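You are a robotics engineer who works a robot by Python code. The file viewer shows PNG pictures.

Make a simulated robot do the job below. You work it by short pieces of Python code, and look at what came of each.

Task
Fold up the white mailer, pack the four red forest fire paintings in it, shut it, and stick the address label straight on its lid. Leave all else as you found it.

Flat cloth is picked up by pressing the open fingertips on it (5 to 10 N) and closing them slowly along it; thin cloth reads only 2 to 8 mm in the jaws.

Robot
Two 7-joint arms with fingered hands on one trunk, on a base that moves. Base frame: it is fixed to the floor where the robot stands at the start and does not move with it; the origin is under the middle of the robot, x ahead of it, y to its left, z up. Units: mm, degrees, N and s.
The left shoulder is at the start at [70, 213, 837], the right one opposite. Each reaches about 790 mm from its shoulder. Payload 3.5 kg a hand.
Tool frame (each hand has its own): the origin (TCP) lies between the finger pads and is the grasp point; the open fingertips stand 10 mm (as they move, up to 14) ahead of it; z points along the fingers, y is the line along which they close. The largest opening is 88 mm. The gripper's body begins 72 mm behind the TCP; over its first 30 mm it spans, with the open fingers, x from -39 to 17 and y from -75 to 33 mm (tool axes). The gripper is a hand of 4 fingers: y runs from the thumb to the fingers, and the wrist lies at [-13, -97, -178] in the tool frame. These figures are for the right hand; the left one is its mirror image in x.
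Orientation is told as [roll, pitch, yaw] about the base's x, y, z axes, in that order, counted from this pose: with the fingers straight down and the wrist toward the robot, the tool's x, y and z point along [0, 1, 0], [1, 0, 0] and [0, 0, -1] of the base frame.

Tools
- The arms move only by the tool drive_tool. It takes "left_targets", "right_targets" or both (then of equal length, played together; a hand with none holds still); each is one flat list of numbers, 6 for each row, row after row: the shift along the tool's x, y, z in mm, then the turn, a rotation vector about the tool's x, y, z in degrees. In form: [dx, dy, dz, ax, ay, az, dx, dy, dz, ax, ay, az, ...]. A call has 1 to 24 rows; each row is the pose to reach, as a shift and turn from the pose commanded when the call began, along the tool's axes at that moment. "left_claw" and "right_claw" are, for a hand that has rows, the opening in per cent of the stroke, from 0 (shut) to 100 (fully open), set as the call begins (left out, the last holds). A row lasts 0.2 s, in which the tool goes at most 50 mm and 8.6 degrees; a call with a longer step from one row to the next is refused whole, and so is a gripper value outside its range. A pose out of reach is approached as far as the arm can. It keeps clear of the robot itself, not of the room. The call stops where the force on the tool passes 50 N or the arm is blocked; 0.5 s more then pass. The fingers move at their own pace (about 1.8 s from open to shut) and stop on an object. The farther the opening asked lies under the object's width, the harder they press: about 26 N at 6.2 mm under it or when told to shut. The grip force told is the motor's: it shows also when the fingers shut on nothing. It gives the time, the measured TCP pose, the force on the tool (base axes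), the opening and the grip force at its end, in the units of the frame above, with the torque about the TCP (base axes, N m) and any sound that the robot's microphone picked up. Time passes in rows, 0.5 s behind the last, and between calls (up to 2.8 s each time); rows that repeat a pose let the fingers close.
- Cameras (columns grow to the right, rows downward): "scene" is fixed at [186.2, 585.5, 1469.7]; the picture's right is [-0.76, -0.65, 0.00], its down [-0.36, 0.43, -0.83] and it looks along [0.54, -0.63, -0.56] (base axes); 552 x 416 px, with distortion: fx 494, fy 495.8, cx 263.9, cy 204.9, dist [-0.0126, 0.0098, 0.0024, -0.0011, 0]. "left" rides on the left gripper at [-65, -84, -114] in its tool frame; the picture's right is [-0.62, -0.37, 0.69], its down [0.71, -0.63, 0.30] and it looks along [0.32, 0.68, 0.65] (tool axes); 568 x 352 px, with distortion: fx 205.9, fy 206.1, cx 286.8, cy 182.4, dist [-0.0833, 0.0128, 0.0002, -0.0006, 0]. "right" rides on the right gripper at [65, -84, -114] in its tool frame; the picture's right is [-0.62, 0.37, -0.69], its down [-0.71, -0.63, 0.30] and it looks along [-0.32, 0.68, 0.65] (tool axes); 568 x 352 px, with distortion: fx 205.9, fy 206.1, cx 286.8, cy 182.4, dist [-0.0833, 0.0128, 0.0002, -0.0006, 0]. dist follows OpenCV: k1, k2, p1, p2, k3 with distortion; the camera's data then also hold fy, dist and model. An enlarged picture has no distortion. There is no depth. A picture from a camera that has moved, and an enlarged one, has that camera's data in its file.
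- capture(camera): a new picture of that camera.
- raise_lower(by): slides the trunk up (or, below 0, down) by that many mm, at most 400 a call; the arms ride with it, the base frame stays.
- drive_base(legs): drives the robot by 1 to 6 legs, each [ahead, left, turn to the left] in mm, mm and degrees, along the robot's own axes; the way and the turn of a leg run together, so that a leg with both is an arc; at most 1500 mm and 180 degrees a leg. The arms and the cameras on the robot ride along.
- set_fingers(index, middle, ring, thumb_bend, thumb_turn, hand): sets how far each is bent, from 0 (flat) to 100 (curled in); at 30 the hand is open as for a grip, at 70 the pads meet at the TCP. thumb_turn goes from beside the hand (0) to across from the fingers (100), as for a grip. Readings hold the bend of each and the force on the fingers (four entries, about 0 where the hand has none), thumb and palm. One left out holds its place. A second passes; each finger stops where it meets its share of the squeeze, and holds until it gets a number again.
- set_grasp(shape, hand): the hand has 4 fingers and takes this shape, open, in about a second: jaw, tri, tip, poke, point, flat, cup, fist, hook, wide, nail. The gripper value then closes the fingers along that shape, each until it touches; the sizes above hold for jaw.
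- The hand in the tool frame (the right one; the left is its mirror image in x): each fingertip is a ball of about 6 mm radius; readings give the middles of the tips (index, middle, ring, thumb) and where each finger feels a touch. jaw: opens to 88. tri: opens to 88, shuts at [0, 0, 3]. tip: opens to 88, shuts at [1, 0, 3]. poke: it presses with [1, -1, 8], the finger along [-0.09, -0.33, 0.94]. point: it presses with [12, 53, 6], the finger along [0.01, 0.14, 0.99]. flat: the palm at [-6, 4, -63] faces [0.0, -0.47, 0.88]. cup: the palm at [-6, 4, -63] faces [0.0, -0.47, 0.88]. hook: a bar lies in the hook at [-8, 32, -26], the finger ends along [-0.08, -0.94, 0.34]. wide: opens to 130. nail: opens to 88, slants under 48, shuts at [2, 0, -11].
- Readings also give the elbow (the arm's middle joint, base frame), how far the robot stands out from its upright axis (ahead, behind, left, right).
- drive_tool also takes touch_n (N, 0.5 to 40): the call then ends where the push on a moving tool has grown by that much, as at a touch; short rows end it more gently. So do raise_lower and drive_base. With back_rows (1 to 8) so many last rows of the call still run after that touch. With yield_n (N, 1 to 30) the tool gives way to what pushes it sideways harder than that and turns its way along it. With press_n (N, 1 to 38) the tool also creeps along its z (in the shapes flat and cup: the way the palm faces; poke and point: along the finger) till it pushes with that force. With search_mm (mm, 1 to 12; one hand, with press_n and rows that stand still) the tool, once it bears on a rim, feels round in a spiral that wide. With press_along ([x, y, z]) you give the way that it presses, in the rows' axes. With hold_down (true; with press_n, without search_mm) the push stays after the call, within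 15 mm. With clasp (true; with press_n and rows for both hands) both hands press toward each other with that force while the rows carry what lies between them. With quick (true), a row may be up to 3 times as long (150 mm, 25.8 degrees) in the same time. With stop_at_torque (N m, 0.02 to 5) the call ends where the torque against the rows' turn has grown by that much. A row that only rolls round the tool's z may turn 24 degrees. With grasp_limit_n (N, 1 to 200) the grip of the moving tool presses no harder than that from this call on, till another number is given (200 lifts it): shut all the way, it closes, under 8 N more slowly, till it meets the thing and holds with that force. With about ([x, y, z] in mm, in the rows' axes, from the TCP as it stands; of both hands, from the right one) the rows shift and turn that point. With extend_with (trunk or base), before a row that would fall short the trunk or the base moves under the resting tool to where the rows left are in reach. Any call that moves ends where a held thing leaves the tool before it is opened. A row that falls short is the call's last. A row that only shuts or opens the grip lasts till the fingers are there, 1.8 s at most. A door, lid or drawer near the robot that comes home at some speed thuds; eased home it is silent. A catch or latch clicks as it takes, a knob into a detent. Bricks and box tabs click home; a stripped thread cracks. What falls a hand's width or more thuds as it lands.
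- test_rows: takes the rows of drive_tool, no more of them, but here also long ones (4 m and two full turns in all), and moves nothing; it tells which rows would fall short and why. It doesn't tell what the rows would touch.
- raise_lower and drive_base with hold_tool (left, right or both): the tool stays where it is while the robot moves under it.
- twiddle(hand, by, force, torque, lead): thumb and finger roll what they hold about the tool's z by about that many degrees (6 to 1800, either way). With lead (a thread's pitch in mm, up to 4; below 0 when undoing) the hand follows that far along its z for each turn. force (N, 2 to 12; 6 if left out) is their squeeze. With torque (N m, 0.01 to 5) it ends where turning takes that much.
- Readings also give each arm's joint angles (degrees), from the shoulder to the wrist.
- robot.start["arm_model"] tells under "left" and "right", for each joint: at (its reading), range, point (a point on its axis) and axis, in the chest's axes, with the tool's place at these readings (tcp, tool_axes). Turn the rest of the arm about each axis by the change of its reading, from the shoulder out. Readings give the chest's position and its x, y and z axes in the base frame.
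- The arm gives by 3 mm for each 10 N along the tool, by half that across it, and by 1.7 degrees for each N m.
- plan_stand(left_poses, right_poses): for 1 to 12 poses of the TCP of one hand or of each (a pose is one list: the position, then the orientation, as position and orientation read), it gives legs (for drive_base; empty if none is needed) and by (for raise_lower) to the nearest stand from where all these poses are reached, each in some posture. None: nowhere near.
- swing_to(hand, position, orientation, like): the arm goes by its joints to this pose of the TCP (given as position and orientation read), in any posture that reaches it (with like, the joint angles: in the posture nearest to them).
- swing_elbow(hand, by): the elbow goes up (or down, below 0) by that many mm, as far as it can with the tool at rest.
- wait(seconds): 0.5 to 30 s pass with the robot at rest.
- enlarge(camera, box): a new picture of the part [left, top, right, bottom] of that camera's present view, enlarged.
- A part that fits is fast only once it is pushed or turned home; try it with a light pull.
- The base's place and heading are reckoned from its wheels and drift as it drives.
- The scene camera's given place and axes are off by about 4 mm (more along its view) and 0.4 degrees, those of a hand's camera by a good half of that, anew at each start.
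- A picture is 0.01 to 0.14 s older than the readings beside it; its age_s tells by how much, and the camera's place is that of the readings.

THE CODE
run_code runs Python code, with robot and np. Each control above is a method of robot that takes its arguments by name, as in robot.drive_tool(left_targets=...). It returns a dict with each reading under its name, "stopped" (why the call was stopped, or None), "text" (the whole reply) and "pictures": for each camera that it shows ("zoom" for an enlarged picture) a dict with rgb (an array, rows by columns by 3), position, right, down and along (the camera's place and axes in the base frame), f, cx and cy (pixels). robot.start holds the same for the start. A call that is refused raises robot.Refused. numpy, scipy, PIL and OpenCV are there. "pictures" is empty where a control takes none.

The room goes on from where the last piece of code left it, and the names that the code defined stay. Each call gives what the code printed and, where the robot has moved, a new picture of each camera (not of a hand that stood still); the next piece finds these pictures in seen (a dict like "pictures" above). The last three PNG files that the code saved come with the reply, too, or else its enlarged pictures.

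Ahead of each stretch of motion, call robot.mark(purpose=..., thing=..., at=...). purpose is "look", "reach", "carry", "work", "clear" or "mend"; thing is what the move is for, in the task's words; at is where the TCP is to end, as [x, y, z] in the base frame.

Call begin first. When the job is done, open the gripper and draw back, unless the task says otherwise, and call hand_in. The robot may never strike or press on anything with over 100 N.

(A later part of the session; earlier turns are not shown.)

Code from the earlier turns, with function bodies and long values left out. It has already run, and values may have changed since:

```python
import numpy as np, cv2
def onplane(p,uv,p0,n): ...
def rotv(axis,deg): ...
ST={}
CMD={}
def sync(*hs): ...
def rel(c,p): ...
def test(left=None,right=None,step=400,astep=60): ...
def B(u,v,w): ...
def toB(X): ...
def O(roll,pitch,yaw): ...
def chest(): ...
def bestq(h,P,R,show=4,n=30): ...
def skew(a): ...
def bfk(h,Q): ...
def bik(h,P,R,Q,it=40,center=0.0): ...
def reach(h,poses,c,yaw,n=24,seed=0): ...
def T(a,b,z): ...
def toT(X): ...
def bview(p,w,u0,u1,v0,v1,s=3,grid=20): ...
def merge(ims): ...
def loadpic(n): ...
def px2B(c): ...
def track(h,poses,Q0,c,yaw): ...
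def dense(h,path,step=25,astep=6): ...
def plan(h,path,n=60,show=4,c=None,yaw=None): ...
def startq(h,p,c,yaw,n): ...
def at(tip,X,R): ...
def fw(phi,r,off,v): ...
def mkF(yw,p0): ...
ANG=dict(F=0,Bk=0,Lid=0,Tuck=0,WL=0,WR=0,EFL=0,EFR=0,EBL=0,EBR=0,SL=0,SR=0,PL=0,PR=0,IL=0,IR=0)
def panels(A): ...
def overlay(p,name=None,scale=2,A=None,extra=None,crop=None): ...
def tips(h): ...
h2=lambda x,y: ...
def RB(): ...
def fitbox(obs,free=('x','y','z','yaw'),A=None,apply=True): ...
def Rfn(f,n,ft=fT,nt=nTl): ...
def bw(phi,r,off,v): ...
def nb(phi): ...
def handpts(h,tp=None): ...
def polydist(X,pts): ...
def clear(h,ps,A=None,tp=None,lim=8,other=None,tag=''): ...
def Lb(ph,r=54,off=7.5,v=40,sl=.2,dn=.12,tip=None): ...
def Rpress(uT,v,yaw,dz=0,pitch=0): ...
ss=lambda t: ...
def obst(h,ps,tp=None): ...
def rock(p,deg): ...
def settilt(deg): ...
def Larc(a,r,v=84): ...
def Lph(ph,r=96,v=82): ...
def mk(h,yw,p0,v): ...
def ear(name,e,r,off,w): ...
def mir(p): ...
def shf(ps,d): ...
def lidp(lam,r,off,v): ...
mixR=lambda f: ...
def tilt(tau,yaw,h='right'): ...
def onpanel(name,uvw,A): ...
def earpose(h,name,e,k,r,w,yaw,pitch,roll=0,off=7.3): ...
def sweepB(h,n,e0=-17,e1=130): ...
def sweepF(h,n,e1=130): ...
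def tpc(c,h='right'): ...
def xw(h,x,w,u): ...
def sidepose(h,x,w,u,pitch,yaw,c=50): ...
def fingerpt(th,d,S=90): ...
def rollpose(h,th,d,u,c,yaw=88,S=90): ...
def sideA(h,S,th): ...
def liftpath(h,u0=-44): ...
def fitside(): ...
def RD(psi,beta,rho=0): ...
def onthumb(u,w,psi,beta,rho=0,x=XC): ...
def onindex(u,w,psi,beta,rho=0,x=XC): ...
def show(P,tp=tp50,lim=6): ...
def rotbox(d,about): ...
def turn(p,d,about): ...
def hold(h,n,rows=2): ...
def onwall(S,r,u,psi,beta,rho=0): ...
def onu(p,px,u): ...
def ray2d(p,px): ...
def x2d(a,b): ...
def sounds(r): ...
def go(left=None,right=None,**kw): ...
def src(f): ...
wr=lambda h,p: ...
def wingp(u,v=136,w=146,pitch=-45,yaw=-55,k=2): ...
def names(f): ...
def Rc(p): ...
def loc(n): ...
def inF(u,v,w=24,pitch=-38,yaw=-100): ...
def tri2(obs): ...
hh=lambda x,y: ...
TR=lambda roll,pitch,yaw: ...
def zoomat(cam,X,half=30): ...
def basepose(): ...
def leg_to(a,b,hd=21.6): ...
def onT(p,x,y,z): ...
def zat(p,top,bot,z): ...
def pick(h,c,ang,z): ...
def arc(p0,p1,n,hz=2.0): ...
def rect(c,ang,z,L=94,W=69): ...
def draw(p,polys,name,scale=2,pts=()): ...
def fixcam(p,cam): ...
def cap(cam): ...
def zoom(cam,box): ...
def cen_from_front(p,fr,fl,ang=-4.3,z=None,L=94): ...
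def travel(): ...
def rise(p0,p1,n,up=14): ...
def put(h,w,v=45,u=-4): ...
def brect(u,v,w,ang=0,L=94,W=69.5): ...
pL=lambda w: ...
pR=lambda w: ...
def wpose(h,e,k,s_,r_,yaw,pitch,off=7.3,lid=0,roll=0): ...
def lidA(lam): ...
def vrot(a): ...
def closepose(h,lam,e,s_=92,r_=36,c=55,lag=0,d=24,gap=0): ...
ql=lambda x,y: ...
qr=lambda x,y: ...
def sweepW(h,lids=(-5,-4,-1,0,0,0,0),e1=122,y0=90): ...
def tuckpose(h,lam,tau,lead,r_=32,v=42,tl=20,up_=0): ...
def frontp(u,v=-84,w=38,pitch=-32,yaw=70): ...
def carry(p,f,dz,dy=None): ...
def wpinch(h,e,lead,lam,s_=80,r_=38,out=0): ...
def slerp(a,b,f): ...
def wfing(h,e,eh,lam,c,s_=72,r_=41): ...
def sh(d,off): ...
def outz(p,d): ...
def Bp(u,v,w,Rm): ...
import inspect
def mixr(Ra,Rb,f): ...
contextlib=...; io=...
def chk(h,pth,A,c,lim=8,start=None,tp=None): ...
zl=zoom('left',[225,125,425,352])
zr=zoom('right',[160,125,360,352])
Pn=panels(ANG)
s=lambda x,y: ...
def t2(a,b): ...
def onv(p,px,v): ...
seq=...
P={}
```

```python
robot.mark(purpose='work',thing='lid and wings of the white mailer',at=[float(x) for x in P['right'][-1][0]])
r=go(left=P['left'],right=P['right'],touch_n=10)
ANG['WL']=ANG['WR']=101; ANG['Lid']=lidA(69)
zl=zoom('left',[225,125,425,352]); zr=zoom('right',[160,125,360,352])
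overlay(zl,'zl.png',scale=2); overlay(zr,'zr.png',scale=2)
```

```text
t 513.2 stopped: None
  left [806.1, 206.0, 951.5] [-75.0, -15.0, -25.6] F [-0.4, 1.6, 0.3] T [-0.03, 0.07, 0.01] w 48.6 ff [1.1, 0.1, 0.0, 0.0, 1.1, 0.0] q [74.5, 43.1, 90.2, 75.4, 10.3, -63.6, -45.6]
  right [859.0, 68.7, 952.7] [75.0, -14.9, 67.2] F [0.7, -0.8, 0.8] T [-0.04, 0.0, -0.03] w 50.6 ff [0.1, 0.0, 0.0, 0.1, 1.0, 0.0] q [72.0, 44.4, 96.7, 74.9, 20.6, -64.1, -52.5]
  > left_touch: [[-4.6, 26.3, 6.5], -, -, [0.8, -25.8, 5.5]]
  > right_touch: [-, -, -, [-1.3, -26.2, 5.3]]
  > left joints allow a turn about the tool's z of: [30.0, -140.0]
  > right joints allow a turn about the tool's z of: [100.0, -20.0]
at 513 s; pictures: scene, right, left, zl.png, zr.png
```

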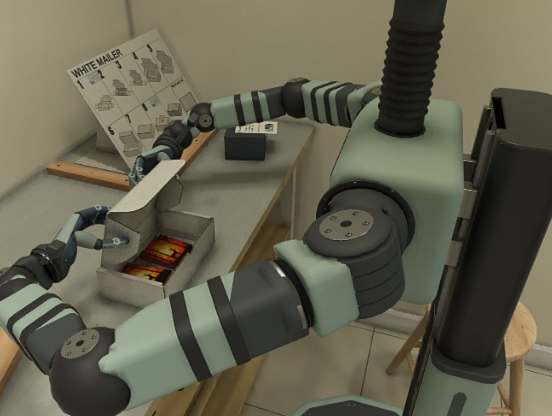

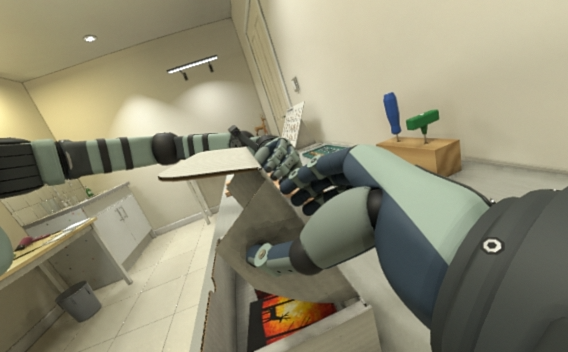

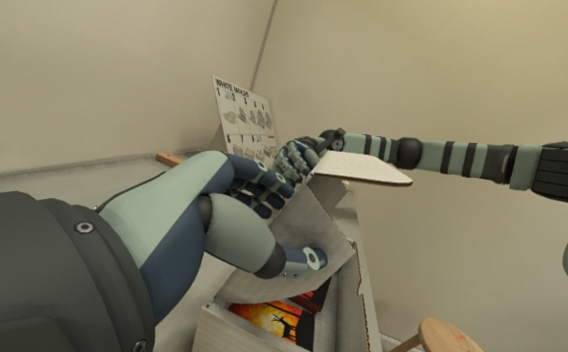

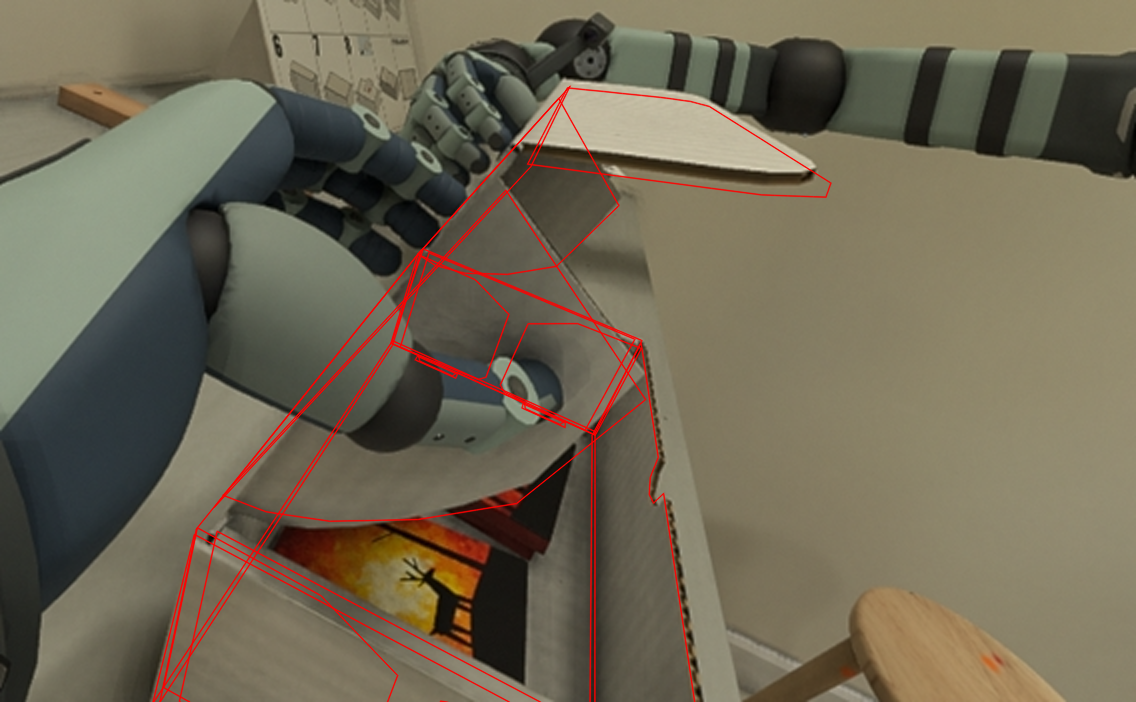

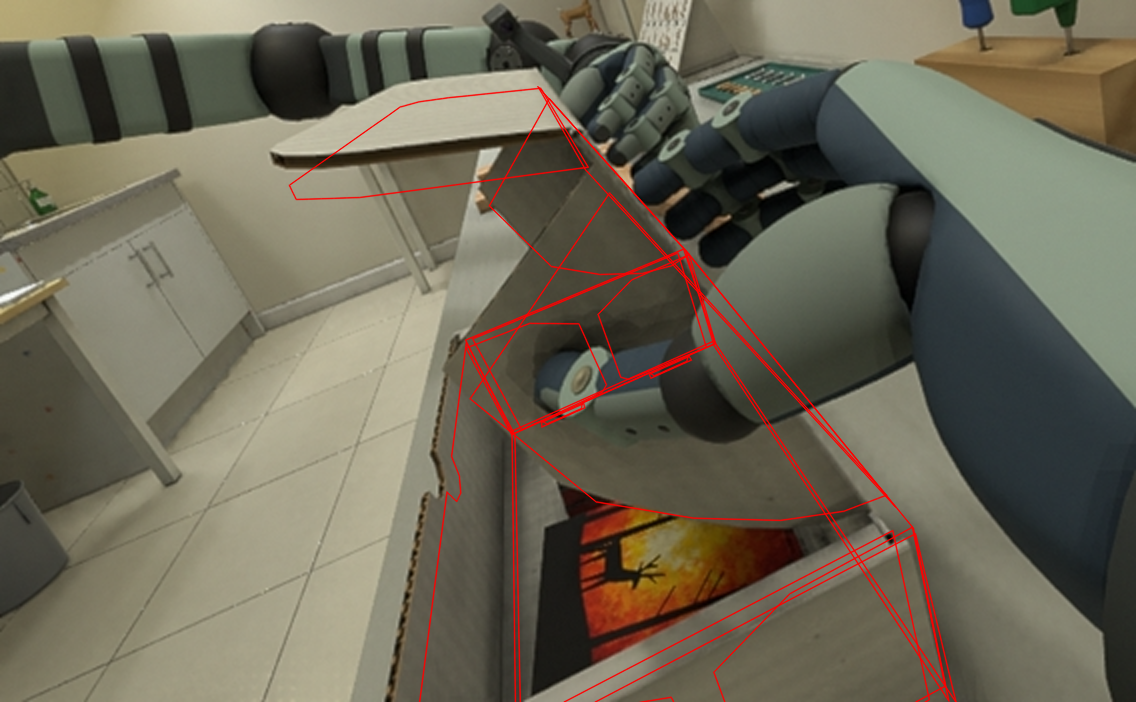

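```python
P={h:[closepose(h,lam-(1.5 if h=='right' else 0),101) for lam in(63,56,49,43,38,34)] for h in('left','right')}
for h in P:
    with contextlib.redirect_stdout(io.StringIO()): cl=clear(h,P[h][-1],A={**ANG,'Lid':lidA(33)},tp=tpc(55,h),lim=12)
    print(h,cl)
robot.mark(purpose='work',thing='lid and wings of the white mailer',at=[float(x) for x in P['right'][-1][0]])
r=go(left=P['left'],right=P['right'],touch_n=6)
ANG['Lid']=lidA(33)
zl=zoom('left',[225,125,425,352]); zr=zoom('right',[160,125,360,352])
overlay(zl,'zl.png',scale=2); overlay(zr,'zr.png',scale=2)
```

```text
left {'Lid:index2': 0, 'Lid:middle2': 0, 'Lid:ring2': 1, 'Lid:thumb2': 11, 'WL:thumb2': -1}
right {'Lid:index2': -2, 'Lid:middle2': -2, 'Lid:ring2': 0, 'WR:thumb2': -1, 'IR:thumb2': 11}
t 516.7 stopped: None
  left [768.0, 193.2, 909.7] [-43.6, -36.1, -39.6] F [-0.8, 1.2, -0.7] T [0.02, 0.01, 0.0] w 48.1 ff [0.1, 0.1, 0.0, 0.0, 1.1, 0.0] q [76.3, 51.3, 82.0, 91.0, 4.4, -52.3, -79.7]
  right [821.3, 53.2, 908.5] [42.1, -37.3, 81.8] F [0.9, -0.3, 4.1] T [0.05, -0.01, -0.04] w 44.1 ff [0.8, 0.8, 1.4, 0.0, 1.4, 0.0] q [70.6, 53.9, 91.5, 91.9, 12.9, -52.3, -86.2]
  > left_touch: [-, -, -, [-0.3, -25.5, 5.3]]
  > right_touch: [[4.1, 25.2, 6.9], [-8.8, 26.0, 10.1], [-23.4, 20.5, 4.9], [0.2, -24.4, 5.2]]
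  > left joints allow a turn about the tool's z of: [170.0, -220.0]
  > right joints allow a turn about the tool's z of: [320.0, -170.0]
at 517 s; pictures: scene, right, left, zl.png, zr.png
```

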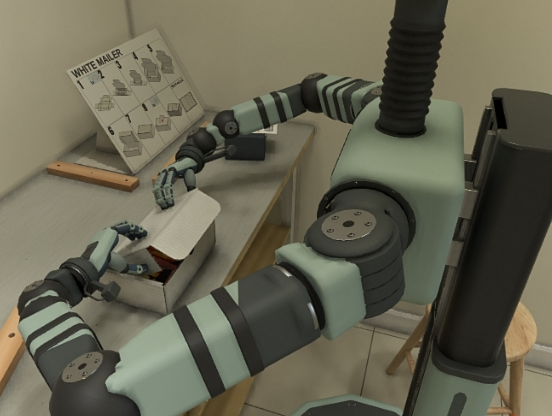

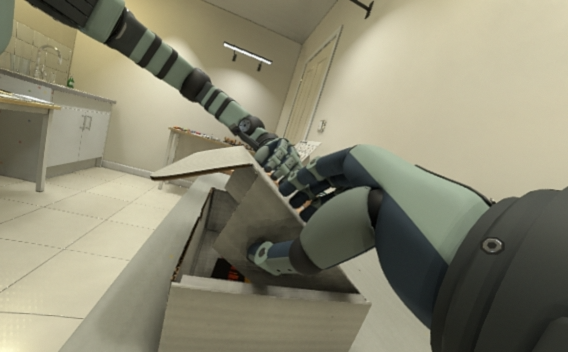

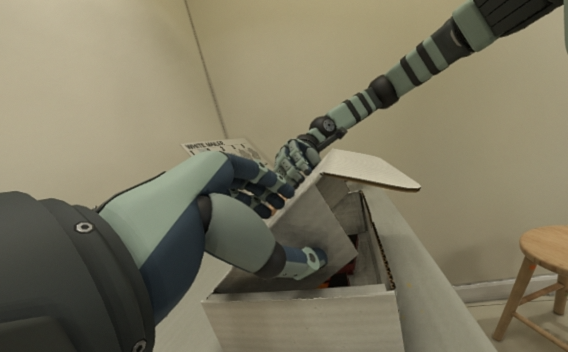

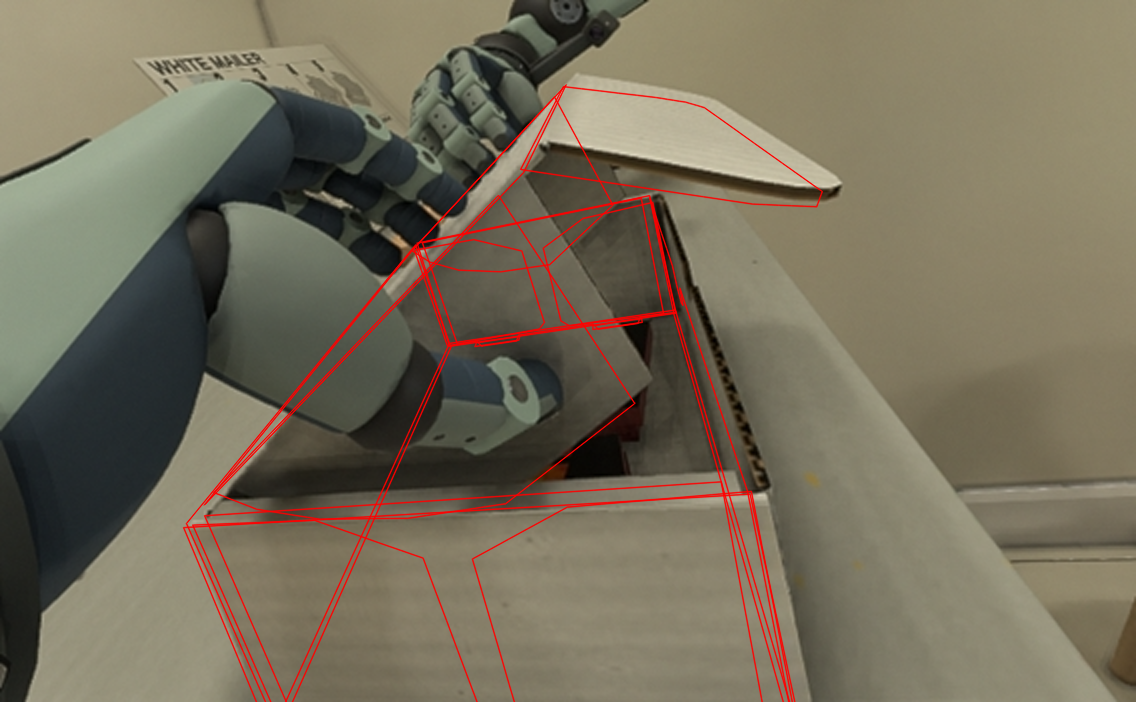

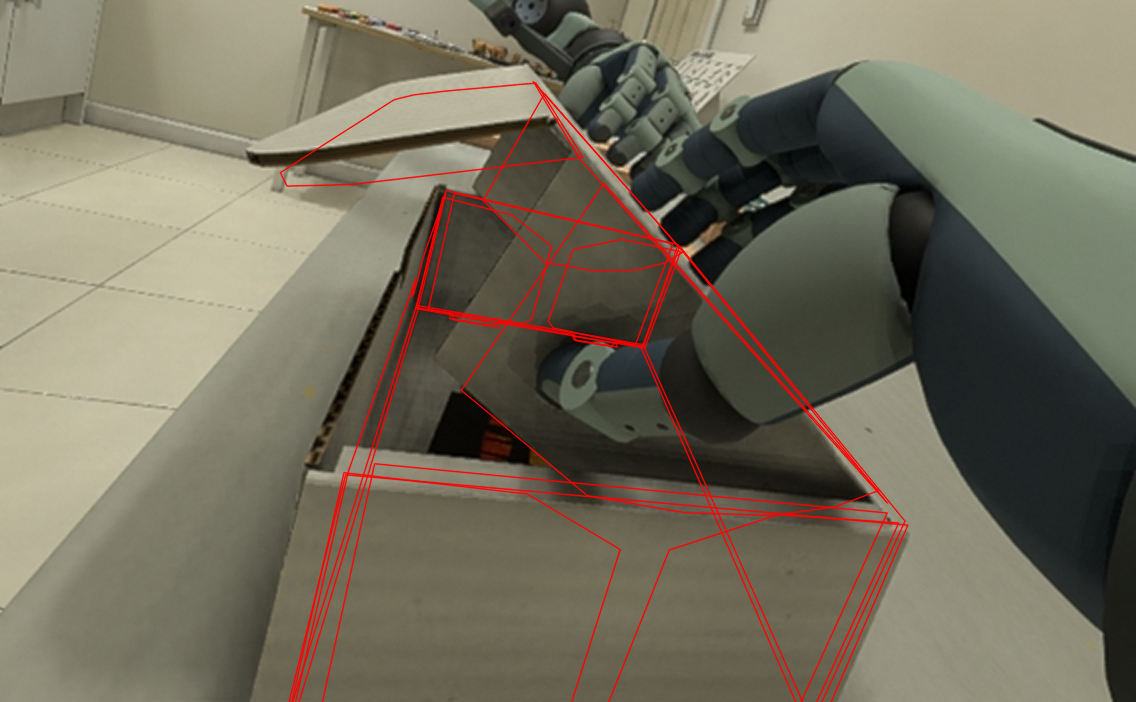

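```python
s=lambda x,y:((x+.5)/2-.5,(y+.5)/2-.5)
for n,a,b in(('tuck crease L',(545,143),(528,66)),('tuck crease R',(573,75),(552,118)),('front top L',(767,490),(438,186)),('front top R',(660,196),(306,467)),('notchL',(694,287),(403,254)),('notchR',(684,270),(398,276))):
    o=tri2([(zl,s(*a)),(zr,s(*b))]); print(n,toB(o[0]).round(1),o[1])
for n,p,px,v in(('L crease',zl,(545,143),92.5),('L crease far',zl,(573,75),-92.5),('L tip',zl,(841,185),76),('L front top',zl,(767,490),104.5),('L front far',zl,(660,196),-104.5),('L back top',zl,(193,521),104.5),('L hinge',zl,(212,498),97),('L wing tip',zl,(652,378),86),
                ('R crease',zr,(552,118),-92.5),('R crease far',zr,(528,66),92.5),('R tip',zr,(247,153),-76),('R front top',zr,(306,467),-104.5),('R front far',zr,(438,186),104.5),('R back top',zr,(908,533),-104.5),('R hinge',zr,(885,500),-97),('R wing tip',zr,(436,353),-86)):
    print(n,onv(p,s(*px),v).round(1))
Pn=panels(ANG); print(np.round(Pn['Lid'],1),np.round(Pn['Tuck'],1))
print(np.round([toB(t) for t in tips('right')],1));print(np.round([toB(t) for t in tips('left')],1))
```

```text
tuck crease L [-45.   98.9 142.4] 1.1059126452097343
tuck crease R [-45.5 -80.2 141.3] 0.13787609054138367
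front top L [-71.1 106.7  68.6] 0.5668656063589561
front top R [ -73.7 -104.3   66.6] 1.0595748490288457
notchL [-73.1  10.1  66.4] 1.189113062672979
notchR [-72.   -7.7  65.3] 1.041200967773644
L crease [-45.1  92.5 140.6]
L crease far [-44.9 -92.5 140.6]
L tip [-100.7   76.   114.4]
L front top [-70.8 104.5  66.6]
L front far [ -72.6 -104.5   66.4]
L back top [ 65.6 104.5  67.7]
L hinge [65.1 97.  68. ]
L wing tip [-54.2  86.   81.4]
R crease [-47.  -92.5 142.6]
R crease far [-44.5  92.5 143.4]
R tip [-103.7  -76.   116.2]
R front top [ -74.7 -104.5   66.9]
R front far [-71.6 104.5  69.2]
R back top [  70.8 -104.5   63.6]
R hinge [ 67.5 -97.   66.9]
R wing tip [-56.6 -86.   83.7]
[[ 68.7 -96.8  66.1]
 [-39.9 -96.8 136.6]
 [-39.9  96.8 136.6]
 [ 68.7  96.8  66.1]] [[-38.7 -92.5 136.5]
 [-80.5 -92.5 119.6]
 [-92.5 -87.  114.8]
 [-98.1 -72.  112.5]
 [-98.1  72.  112.5]
 [-92.5  87.  114.8]
 [-80.5  92.5 119.6]
 [-38.7  92.5 136.5]]
[[ -9.8 -53.9 122.8]
 [  2.7 -53.5 115.4]
 [ 12.6 -59.3 106.9]
 [-27.5 -94.   86.2]]
[[ -9.   50.3 125.6]
 [  2.7  51.4 117.5]
 [ 15.3  52.7 112.1]
 [-29.7  93.5  86.7]]
at 517 s; pictures: none, as the robot has not moved
```

```python
H2=np.array([66.5,66.3]); LD=133.
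def cs(a): return np.cos(np.radians(a)),np.sin(np.radians(a))
def crease(lam): c,s_=cs(lam); return H2+LD*np.array([-c,s_])
def fgrip(lam,tau,r_=37,c=55,v=4,h='left',extra=0):
    D=2*(6.3+.44*c)+1.3; c1,s1=cs(lam-tau)
    th=crease(lam)+r_*np.array([-c1,s1])+7.6*np.array([s1,c1])
    cl,sl=cs(lam); dz=7.0-(th-H2)@np.array([sl,cl])
    pitch=lam-np.degrees(np.arcsin(dz/D))+extra
    return at(tpc(c,h)[3],B(th[0],v,th[1]),O(0,pitch,0))
for lam,tau in((33,58),(32,75),(31,92),(30,110),(21,104)):
    p=fgrip(lam,tau); print(lam,tau,[toB(p[0]+p[1]@t).round(0).tolist() for t in tpc(55,'left')],'wrist T',toT(wr('left',p)).round(0))
G0=fgrip(33,58)
pl0=CMD['left']; Ra=pl0[1]; Rb=G0[1]
pathL=[outz(pl0,14),outz(pl0,32),Bp(-15,88,158,mixr(Ra,Rb,.28)),Bp(-32,58,172,mixr(Ra,Rb,.6)),Bp(-46,24,168,mixr(Ra,Rb,.88)),(G0[0]+np.array([0,0,18.]),Rb),(G0[0]+np.array([0,0,1.]),Rb)]
ANG['Bk']=92; ANG['Lid']=lidA(34.5); ANG['Tuck']=58
chk('left',pathL,{**ANG,'WL':90},55)
t=test(left=pathL+[fgrip(32,75),fgrip(31,92),fgrip(30,110),fgrip(21,104)])
Rbs=vrot(22)@O(0,-35,90)
BS=at(tpc(8,'right')[0],B(75.5,8,54),Rbs); print([toB(BS[0]+BS[1]@t).round(0).tolist() for t in tpc(8,'right')])
print(clear('right',BS,tp=tpc(8,'right'),lim=15,other=None))
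```

```text
33 58 [[-20.0, -1.0, 130.0], [-19.0, 14.0, 130.0], [-20.0, 27.0, 132.0], [-82.0, 4.0, 130.0]] wrist T [ 651. -158. 1113.]
32 75 [[-17.0, -1.0, 126.0], [-17.0, 14.0, 126.0], [-18.0, 27.0, 129.0], [-79.0, 4.0, 117.0]] wrist T [ 629. -158. 1088.]
31 92 [[-12.0, -1.0, 121.0], [-12.0, 14.0, 121.0], [-13.0, 27.0, 123.0], [-72.0, 4.0, 106.0]] wrist T [ 620. -158. 1068.]
30 110 [[-3.0, -1.0, 113.0], [-2.0, 14.0, 114.0], [-4.0, 27.0, 116.0], [-63.0, 4.0, 98.0]] wrist T [ 626. -158. 1057.]
21 104 [[-13.0, -1.0, 104.0], [-13.0, 14.0, 104.0], [-14.0, 27.0, 106.0], [-70.0, 4.0, 78.0]] wrist T [ 595. -157. 1017.]
left 0 [ -9.  84. 115.] {'WL:thumb2': 2}
left 6 [-11.  91. 147.] {'Lid:thumb2': 7}
left 7 [-13.  90. 153.] {'Lid:thumb2': 6, 'WL:thumb2': 7}
left 8 [-15.  88. 158.] {'Lid:thumb2': 5, 'WL:thumb2': 8}
left 9 [-18.  83. 160.] {'Lid:thumb2': 2, 'Tuck:thumb2': 5, 'WL:thumb2': 8}
left 10 [-21.  78. 163.] {'Lid:thumb2': 4, 'Tuck:thumb2': 4}
left 24 [-51.   4. 142.] {'Lid:index2': 4, 'Lid:middle2': 5, 'Lid:ring2': 6, 'Tuck:thumb2': 8}
left 25 [-51.   4. 134.] {'Lid:index2': -3, 'Lid:middle2': -2, 'Lid:ring2': -1, 'Tuck:thumb2': 0}
left hand would fall short: row 11 (row 11: the arm would meet the robot's body; short by 8.0 mm and 4.0 degrees; another posture of the arm reaches the last pose; with extend_with the robot looks for a place from which the rows are in reach)
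left fingertips at the last pose, as now bent (base frame): [[797.0, 123.0, 905.0], [792.0, 136.0, 905.0], [786.0, 148.0, 908.0], [744.0, 108.0, 879.0]]
[[75.0, 8.0, 54.0], [89.0, 8.0, 49.0], [102.0, 7.0, 45.0], [76.0, -9.0, 42.0]]
 {'Bk:index2': 3, 'Bk:thumb2': 3, 'Lid:index2': 6, 'Lid:thumb2': 11, 'Bk:thumb1': 12, 'Lid:thumb1': 12}
{'Bk:index2': 3, 'Bk:thumb2': 3, 'Bk:thumb1': 12, 'Lid:index2': 6, 'Lid:thumb2': 11, 'Lid:thumb1': 12}
at 517 s; pictures: scene
```

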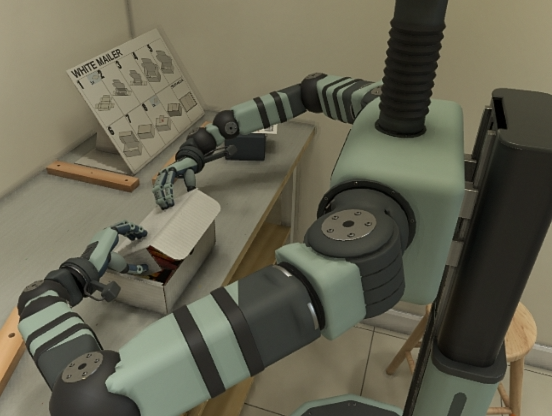

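```python
def fgrip(lam,tau,r_=37,c=55,v=16,h='left',extra=0,yaw=-25):
    D=2*(6.3+.44*c)+1.3; c1,s1=cs(lam-tau)
    th=crease(lam)+r_*np.array([-c1,s1])+7.6*np.array([s1,c1])
    cl,sl=cs(lam); dz=7.0-(th-H2)@np.array([sl,cl])
    pitch=-np.degrees(np.arcsin(dz/D))+extra
    return at(tpc(c,h)[3],B(th[0],v,th[1]),vrot(lam)@O(0,pitch,yaw))
FS=((33,58),(32,75),(31,92),(30,110),(25,108),(21,104))
for lam,tau in FS:
    p=fgrip(lam,tau); print(lam,tau,[toB(p[0]+p[1]@t).round(0).tolist() for t in tpc(55,'left')],'wrist T',toT(wr('left',p)).round(0))
    clear('left',p,A={**ANG,'Lid':lidA(lam+1.5),'Tuck':tau,'WL':90},tp=tpc(55,'left'),lim=10,other=CMD['right'] if False else None)
G0=fgrip(33,58); Rb=G0[1]
print(toB(G0[0]))
pathL=[outz(pl0,14),outz(pl0,34),Bp(-12,96,164,mixr(Ra,Rb,.28)),Bp(-28,64,178,mixr(Ra,Rb,.6)),Bp(-45,24,170,mixr(Ra,Rb,.88)),(G0[0]+np.array([0,0,18.]),Rb),(G0[0]+np.array([0,0,1.]),Rb)]
chk('left',pathL,{**ANG,'WL':90},55)
END=at(tpc(55,'left')[3],B(-52,16,75),O(0,-3,-25))
t=test(left=pathL+[fgrip(*x) for x in FS[1:]]+[END])
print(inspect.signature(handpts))
HR=handpts('right',tpc(55,'right')); print(type(HR))
```

```text
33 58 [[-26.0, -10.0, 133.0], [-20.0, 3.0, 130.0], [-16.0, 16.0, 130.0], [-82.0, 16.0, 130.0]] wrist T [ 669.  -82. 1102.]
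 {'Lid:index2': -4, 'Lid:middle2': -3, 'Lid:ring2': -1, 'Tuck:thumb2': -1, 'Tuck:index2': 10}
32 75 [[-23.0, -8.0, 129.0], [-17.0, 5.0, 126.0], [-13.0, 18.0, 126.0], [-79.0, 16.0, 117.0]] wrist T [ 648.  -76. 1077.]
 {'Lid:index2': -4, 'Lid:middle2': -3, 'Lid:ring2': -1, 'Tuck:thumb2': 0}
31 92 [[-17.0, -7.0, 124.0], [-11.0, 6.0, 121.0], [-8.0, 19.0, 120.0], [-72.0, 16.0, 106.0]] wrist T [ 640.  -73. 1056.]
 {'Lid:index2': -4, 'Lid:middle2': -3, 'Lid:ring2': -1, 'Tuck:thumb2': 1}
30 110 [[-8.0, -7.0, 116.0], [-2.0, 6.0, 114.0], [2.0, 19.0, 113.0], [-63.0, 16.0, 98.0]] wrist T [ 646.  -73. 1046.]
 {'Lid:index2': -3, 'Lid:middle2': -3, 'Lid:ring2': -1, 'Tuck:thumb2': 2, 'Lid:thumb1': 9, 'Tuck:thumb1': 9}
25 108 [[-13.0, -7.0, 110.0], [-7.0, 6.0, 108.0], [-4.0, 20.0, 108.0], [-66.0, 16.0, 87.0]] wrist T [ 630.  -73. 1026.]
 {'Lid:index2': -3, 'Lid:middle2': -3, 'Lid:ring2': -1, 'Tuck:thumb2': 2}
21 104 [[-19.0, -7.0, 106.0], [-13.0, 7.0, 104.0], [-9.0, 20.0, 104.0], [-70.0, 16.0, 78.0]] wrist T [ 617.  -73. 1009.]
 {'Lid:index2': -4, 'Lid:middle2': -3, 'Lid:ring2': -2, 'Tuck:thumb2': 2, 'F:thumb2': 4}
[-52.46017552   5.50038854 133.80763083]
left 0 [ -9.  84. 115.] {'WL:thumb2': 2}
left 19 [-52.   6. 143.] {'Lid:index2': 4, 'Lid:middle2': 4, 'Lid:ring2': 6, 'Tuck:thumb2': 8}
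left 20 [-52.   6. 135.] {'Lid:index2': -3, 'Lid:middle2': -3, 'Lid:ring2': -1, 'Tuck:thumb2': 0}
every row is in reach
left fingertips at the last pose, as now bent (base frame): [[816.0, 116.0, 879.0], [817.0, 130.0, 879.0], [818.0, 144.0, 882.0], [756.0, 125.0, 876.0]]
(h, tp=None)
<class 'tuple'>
at 517 s; pictures: scene
```

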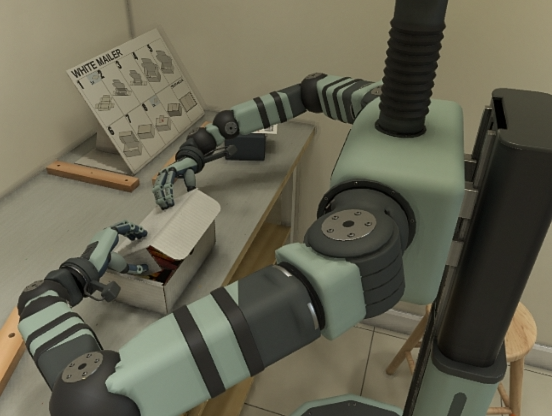

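```python
def hpts(h,p,c):
    o=handpts(h,tpc(c,h)); return o
o=handpts('right',tpc(55,'right')); print([type(x) for x in o],[np.shape(x) for x in o])
def hdist(pL_,cL,pR_,cR):
    a=handpts('left',tpc(cL,'left')); b=handpts('right',tpc(cR,'right'))
    A_=pL_[0]+np.array(a[0])@pL_[1].T; B_=pR_[0]+np.array(b[0])@pR_[1].T
    d=np.linalg.norm(A_[:,None]-B_[None],axis=2)-np.array(a[1])[:,None]-np.array(b[1])[None]
    i,j=np.unravel_index(d.argmin(),d.shape); return round(d.min()),a[2][i],b[2][j]
md=min(hdist(p,55,CMD['right'],55) for p in dense('left',pathL,12,5)); print(md)
if md[0]>6:
    robot.mark(purpose='reach',thing='tuck flap and lid of the white mailer',at=[float(x) for x in pathL[-1][0]])
    r=go(left=pathL)
    overlay(cap('left'),'oL.png'); overlay(zoom('right',[160,125,360,352]),'zr.png')
```

```text
[<class 'list'>, <class 'numpy.ndarray'>, <class 'numpy.ndarray'>] [(120,), (120, 3), (120,)]
Traceback (most recent call last):
  File "code309", line 9, in <module>
    md=min(hdist(p,55,CMD['right'],55) for p in dense('left',pathL,12,5)); print(md)
  File "code309", line 9, in <genexpr>
    md=min(hdist(p,55,CMD['right'],55) for p in dense('left',pathL,12,5)); print(md)
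           ~~~~~^^^^^^^^^^^^^^^^^^^^^^
  File "code309", line 6, in hdist
    A_=pL_[0]+np.array(a[0])@pL_[1].T; B_=pR_[0]+np.array(b[0])@pR_[1].T
              ~~~~~~~~~~~~~~^~~~~~~~~
numpy._core._exceptions._UFuncNoLoopError: ufunc 'matmul' did not contain a loop with signature matching types (dtype('<U7'), dtype('float64')) -> None
at 517 s; pictures: none, as the robot has not moved
```

```python
def hdist(pL_,cL,pR_,cR):
    a=handpts('left',tpc(cL,'left')); b=handpts('right',tpc(cR,'right'))
    A_=pL_[0]+a[1]@pL_[1].T; B_=pR_[0]+b[1]@pR_[1].T
    d=np.linalg.norm(A_[:,None]-B_[None],axis=2)-a[2][:,None]-b[2][None]
    i,j=np.unravel_index(d.argmin(),d.shape); return round(d.min()),a[0][i],b[0][j]
md=min(hdist(p,55,CMD['right'],55) for p in dense('left',pathL,12,5)); print(md)
if md[0]>6:
    robot.mark(purpose='reach',thing='tuck flap and lid of the white mailer',at=[float(x) for x in pathL[-1][0]])
    r=go(left=pathL)
    overlay(cap('left'),'oL.png'); overlay(zoom('right',[160,125,360,352]),'zr.png')
```

```text
(33, 'index2', 'index2')
t 519.8 stopped: None
  left [760.1, 115.5, 937.6] [-13.3, -3.0, 0.5] F [0.2, -0.7, 0.6] T [0.01, 0.0, 0.01] w 49.0 ff [0.1, 0.0, 0.0, 0.0, 0.6, 0.0] q [112.2, 29.3, 80.7, 130.5, 60.6, 22.3, -6.5]
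  > left_touch: [-, -, -, [3.5, -32.2, 8.4]]
  > right_touch: [[5.8, 24.5, 7.3], [-9.3, 23.7, 8.1], [-24.3, 20.7, 5.6], [-0.4, -25.3, 5.4]]
  > left joints allow a turn about the tool's z of: [190.0, -120.0]
  resync left
at 520 s; pictures: scene, left, oL.png, zr.png
```

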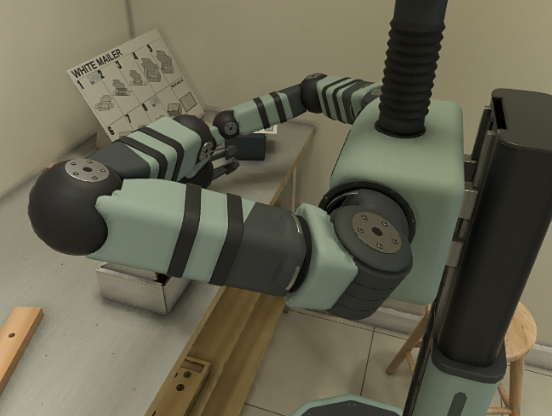

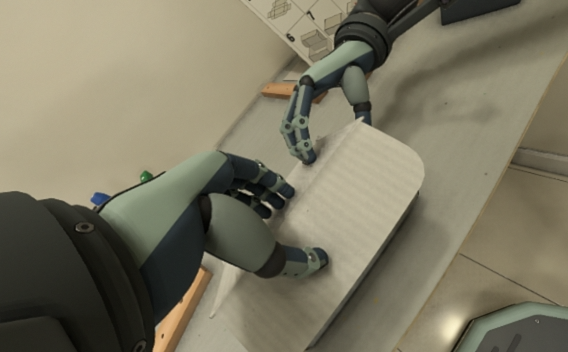

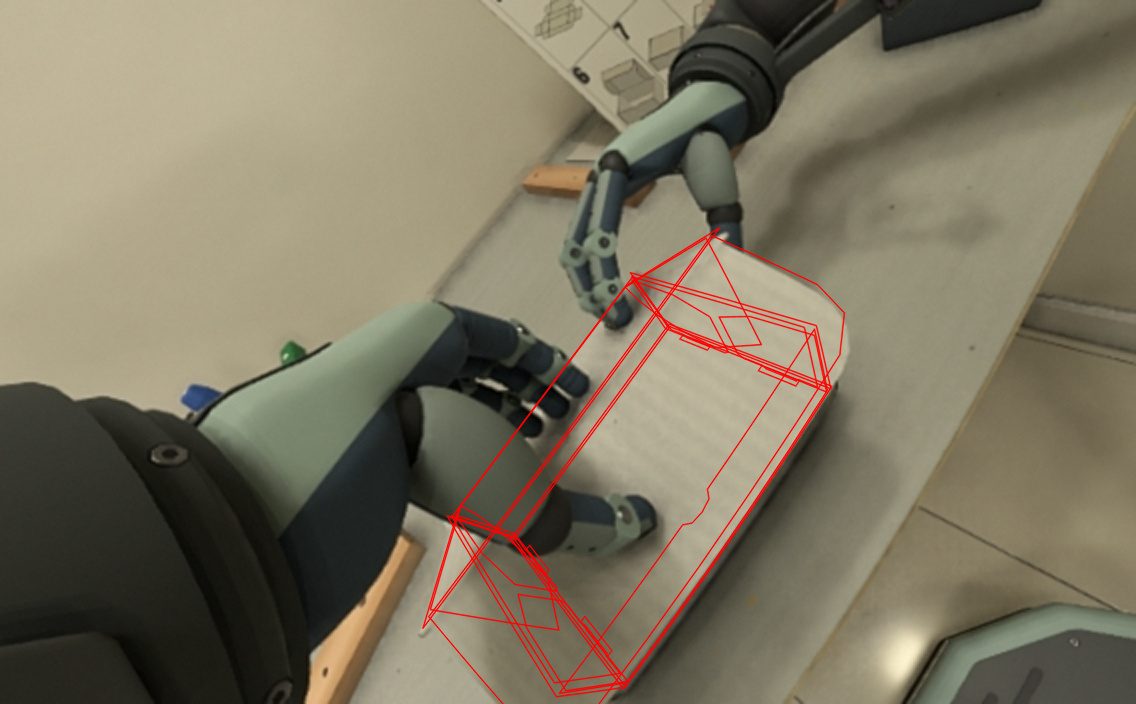

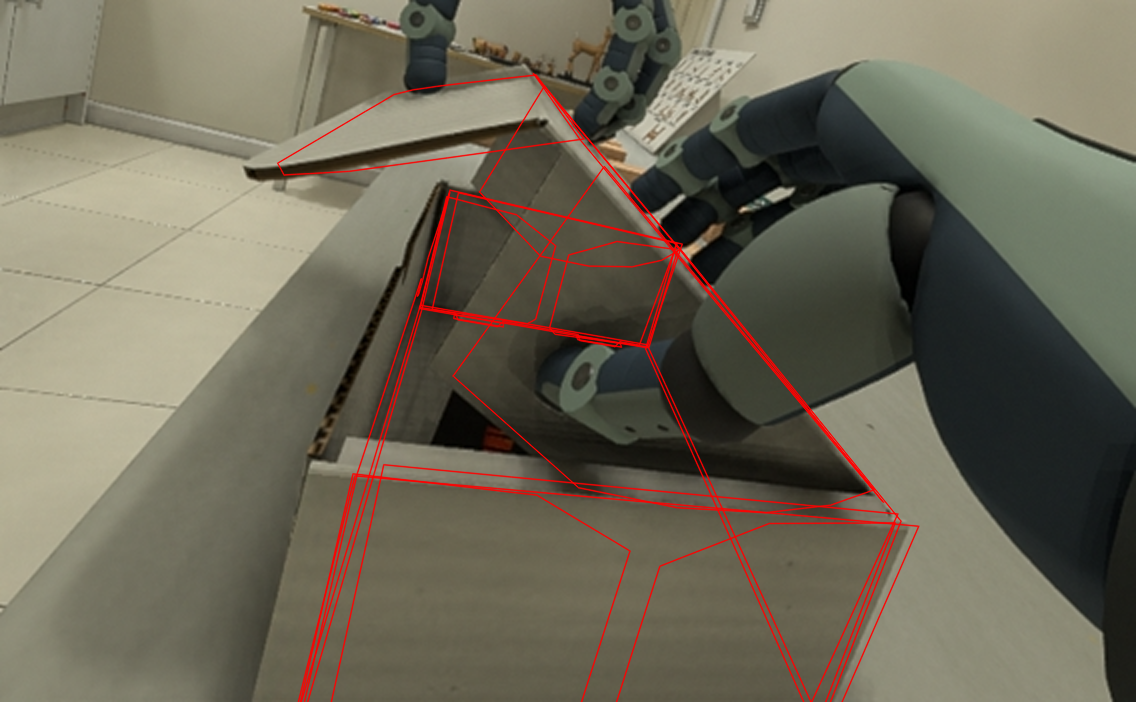

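```python
Rbs=vrot(22)@O(0,-16,90)
BS=at(tpc(55,'right')[0],B(76.3,34,55),Rbs); print([toB(BS[0]+BS[1]@t).round(0).tolist() for t in tpc(55,'right')],toB(BS[0]),toT(wr('right',BS)))
pr0=CMD['right']; Ra=pr0[1]
pathR=[outz(pr0,12),outz(pr0,30),Bp(32,-92,132,mixr(Ra,Rbs,.25)),Bp(66,-66,122,mixr(Ra,Rbs,.55)),Bp(90,-28,92,mixr(Ra,Rbs,.85)),(BS[0]+RB()@np.array([9,-2,10.]),Rbs),BS]
Ax={**ANG,'WL':90,'WR':90,'Bk':88.5,'Lid':180-88.5-35}
chk('right',pathR,Ax,55)
print(min(hdist(CMD['left'],55,p,55) for p in dense('right',pathR,12,5)))
t=test(right=pathR)
```

```text
[[76.0, 34.0, 55.0], [90.0, 34.0, 50.0], [103.0, 33.0, 47.0], [74.0, -26.0, 38.0]] [78.49603573  3.85460621 48.15583021] [ 942.30838601 -317.92223516  979.94139917]
right 0 [-11. -83. 112.] {'Lid:index2': 3, 'Lid:middle2': 4, 'Lid:ring2': 6, 'WR:thumb2': 0}
right 1 [ -8. -89. 117.] {'WR:thumb2': 7}
right 18 [88. -6. 67.] {'Bk:thumb2': 8}
right 19 [87.  2. 58.] {'Bk:thumb2': 8}
right 20 [83.  3. 53.] {'Bk:index2': 5, 'Bk:thumb2': 3, 'Lid:index2': 6}
right 21 [78.  4. 48.] {'Bk:index2': 1, 'Bk:thumb2': -1, 'Lid:index2': 3, 'Lid:thumb2': 8}
(40, 'index2', 'index2')
every row is in reach
right fingertips at the last pose, as now bent (base frame): [[869.0, 185.0, 856.0], [883.0, 189.0, 851.0], [896.0, 189.0, 847.0], [888.0, 132.0, 840.0]]
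at 520 s; pictures: scene
```

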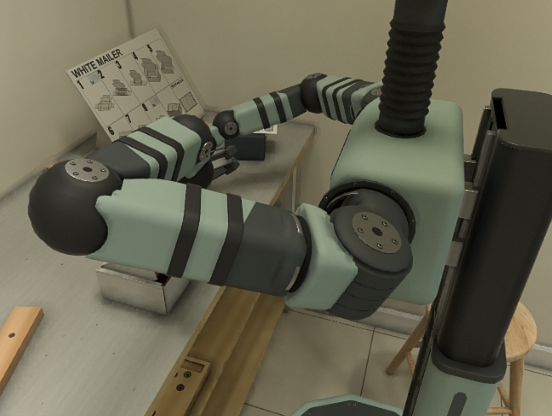

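```python
Rbs=rotv([0,0,1],1.5)@vrot(22)@O(0,-16,90)
BS=at(tpc(55,'right')[0],B(76.8,34,55),Rbs); print([toB(BS[0]+BS[1]@t).round(0).tolist() for t in tpc(55,'right')])
pathR[-2:]=[(BS[0]+RB()@np.array([9,-2,10.]),Rbs),BS]
robot.mark(purpose='reach',thing='back wall of the white mailer, to steady it',at=[float(x) for x in BS[0]])
r=go(right=pathR)
print(np.round([toB(t) for t in tips('right')],1));print(np.round([toB(t) for t in tips('left')],1)); print(ST['left_finger forces'],ST['left_contact_force'])
overlay(cap('left'),'oL.png',A=Ax); overlay(cap('right'),'oR.png',A=Ax)
```

```text
[[77.0, 34.0, 55.0], [90.0, 35.0, 50.0], [104.0, 34.0, 47.0], [76.0, -26.0, 38.0]]
t 520.8 stopped: stopped in row 3 (right hand): the held thing left the tool; the commanded pose is now the measured one
  right [829.6, 45.0, 917.4] [42.4, -37.0, 81.7] F [-0.1, 0.1, -0.2] T [0.0, 0.01, 0.01] w 47.6 ff [0.1, 0.1, 0.0, 0.0, 0.1, 0.0] q [72.2, 54.5, 91.2, 90.7, 13.4, -54.3, -85.2]
  > left_touch: [-, [10.5, 30.4, 10.1], -, -]
  > right joints allow a turn about the tool's z of: [220.0, -170.0]
  > stopped in row 3 (right hand): the held thing left the tool; the commanded pose is now the measured one
[[  -5.   -62.2  132.5]
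 [   7.8  -63.7  126.7]
 [  21.3  -65.5  121.5]
 [ -22.6 -105.2   94.8]]
[[-24.1 -12.7 133.4]
 [-19.9   0.6 130.7]
 [-14.2  13.2 130.3]
 [-79.5  13.8 130.1]]
[0.1, 1.1, 0.0, 0.0, 0.3, 0.1] [-0.1, 0.4, 2.0]
at 521 s; pictures: scene, right, oL.png, oR.png
```

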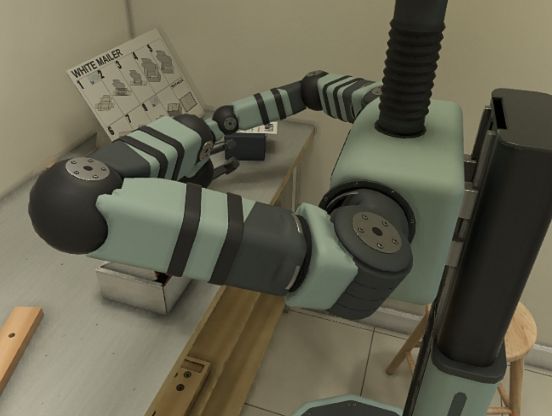

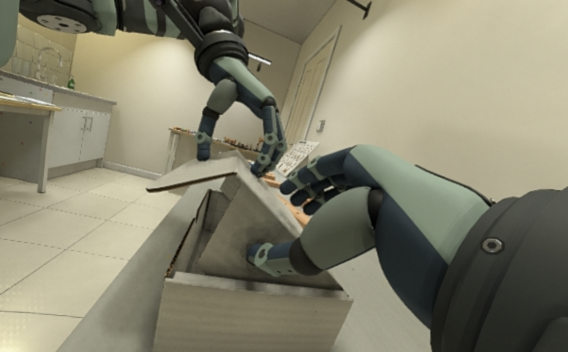

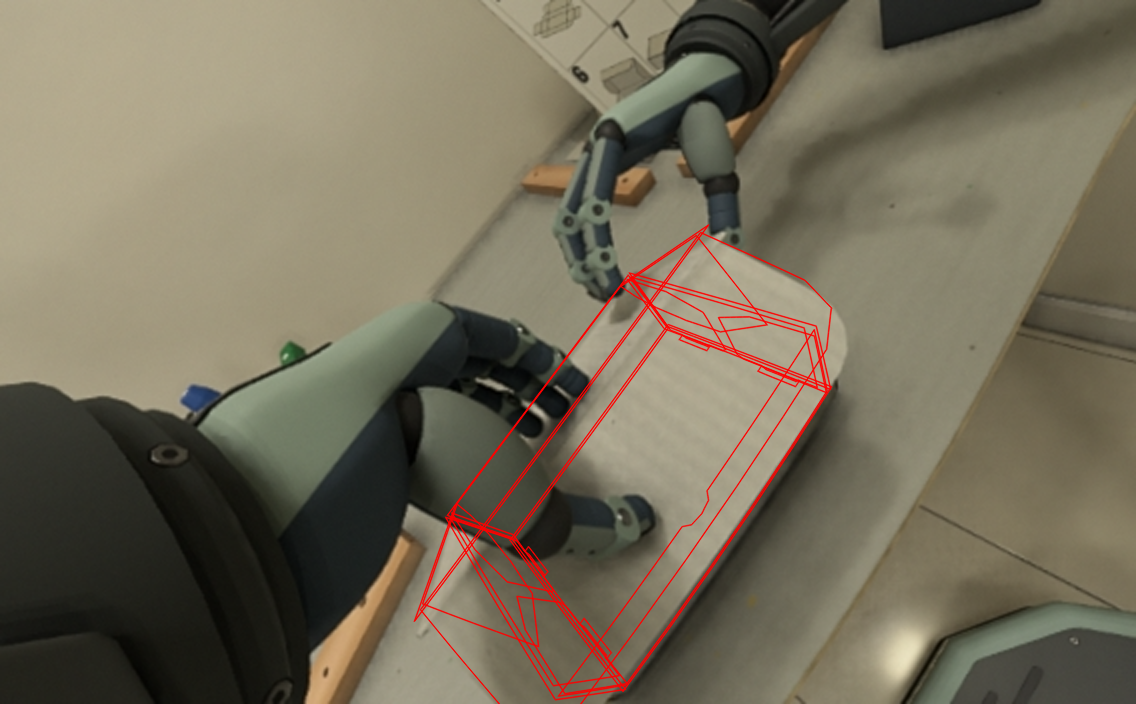

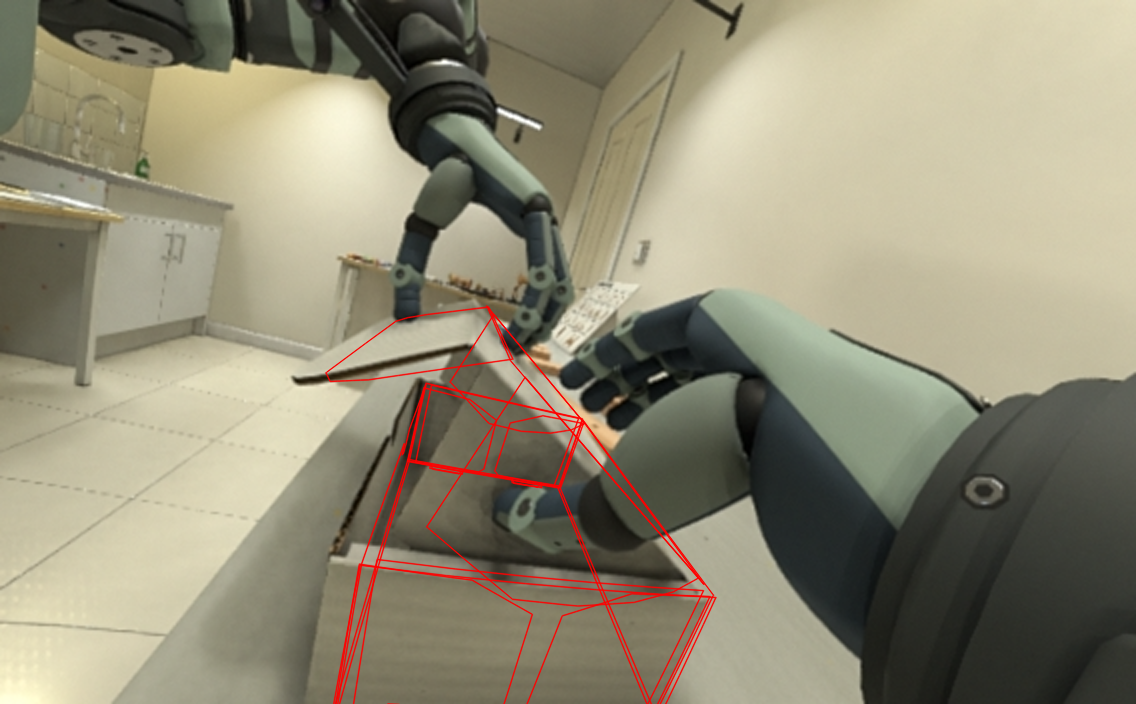

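```python
sync('right')
r=go(right=pathR[1:])
print(np.round([toB(t) for t in tips('right')],1));print(np.round([toB(t) for t in tips('left')],1)); print(ST['left_finger forces'],ST['left_contact_force'])
overlay(cap('right'),'oR.png',A=Ax)
```

```text
t 523.0 stopped: None
  right [883.8, 161.6, 850.5] [22.7, -14.6, 106.1] F [-0.8, -0.6, -0.9] T [0.02, 0.02, 0.03] w 48.0 ff [0.0, 0.0, 0.0, 0.1, 0.1, 0.0] q [90.3, 11.2, 60.5, 45.1, 19.1, -66.9, -94.2]
  > left_touch: [-, [10.2, 30.1, 10.4], -, [3.9, -31.8, 8.4]]
  > right joints allow a turn about the tool's z of: [130.0, -10.0]
[[ 77.3  33.4  52.9]
 [ 91.1  33.5  50. ]
 [105.6  33.8  47.8]
 [ 78.6 -24.5  37.5]]
[[-25.6 -12.3 135.1]
 [-21.5   1.  132.4]
 [-15.8  13.6 132. ]
 [-81.1  13.8 131.4]]
[0.1, 1.1, 0.1, 0.0, 0.8, 0.0] [1.4, 0.4, 1.0]
at 523 s; pictures: scene, right, oR.png
```

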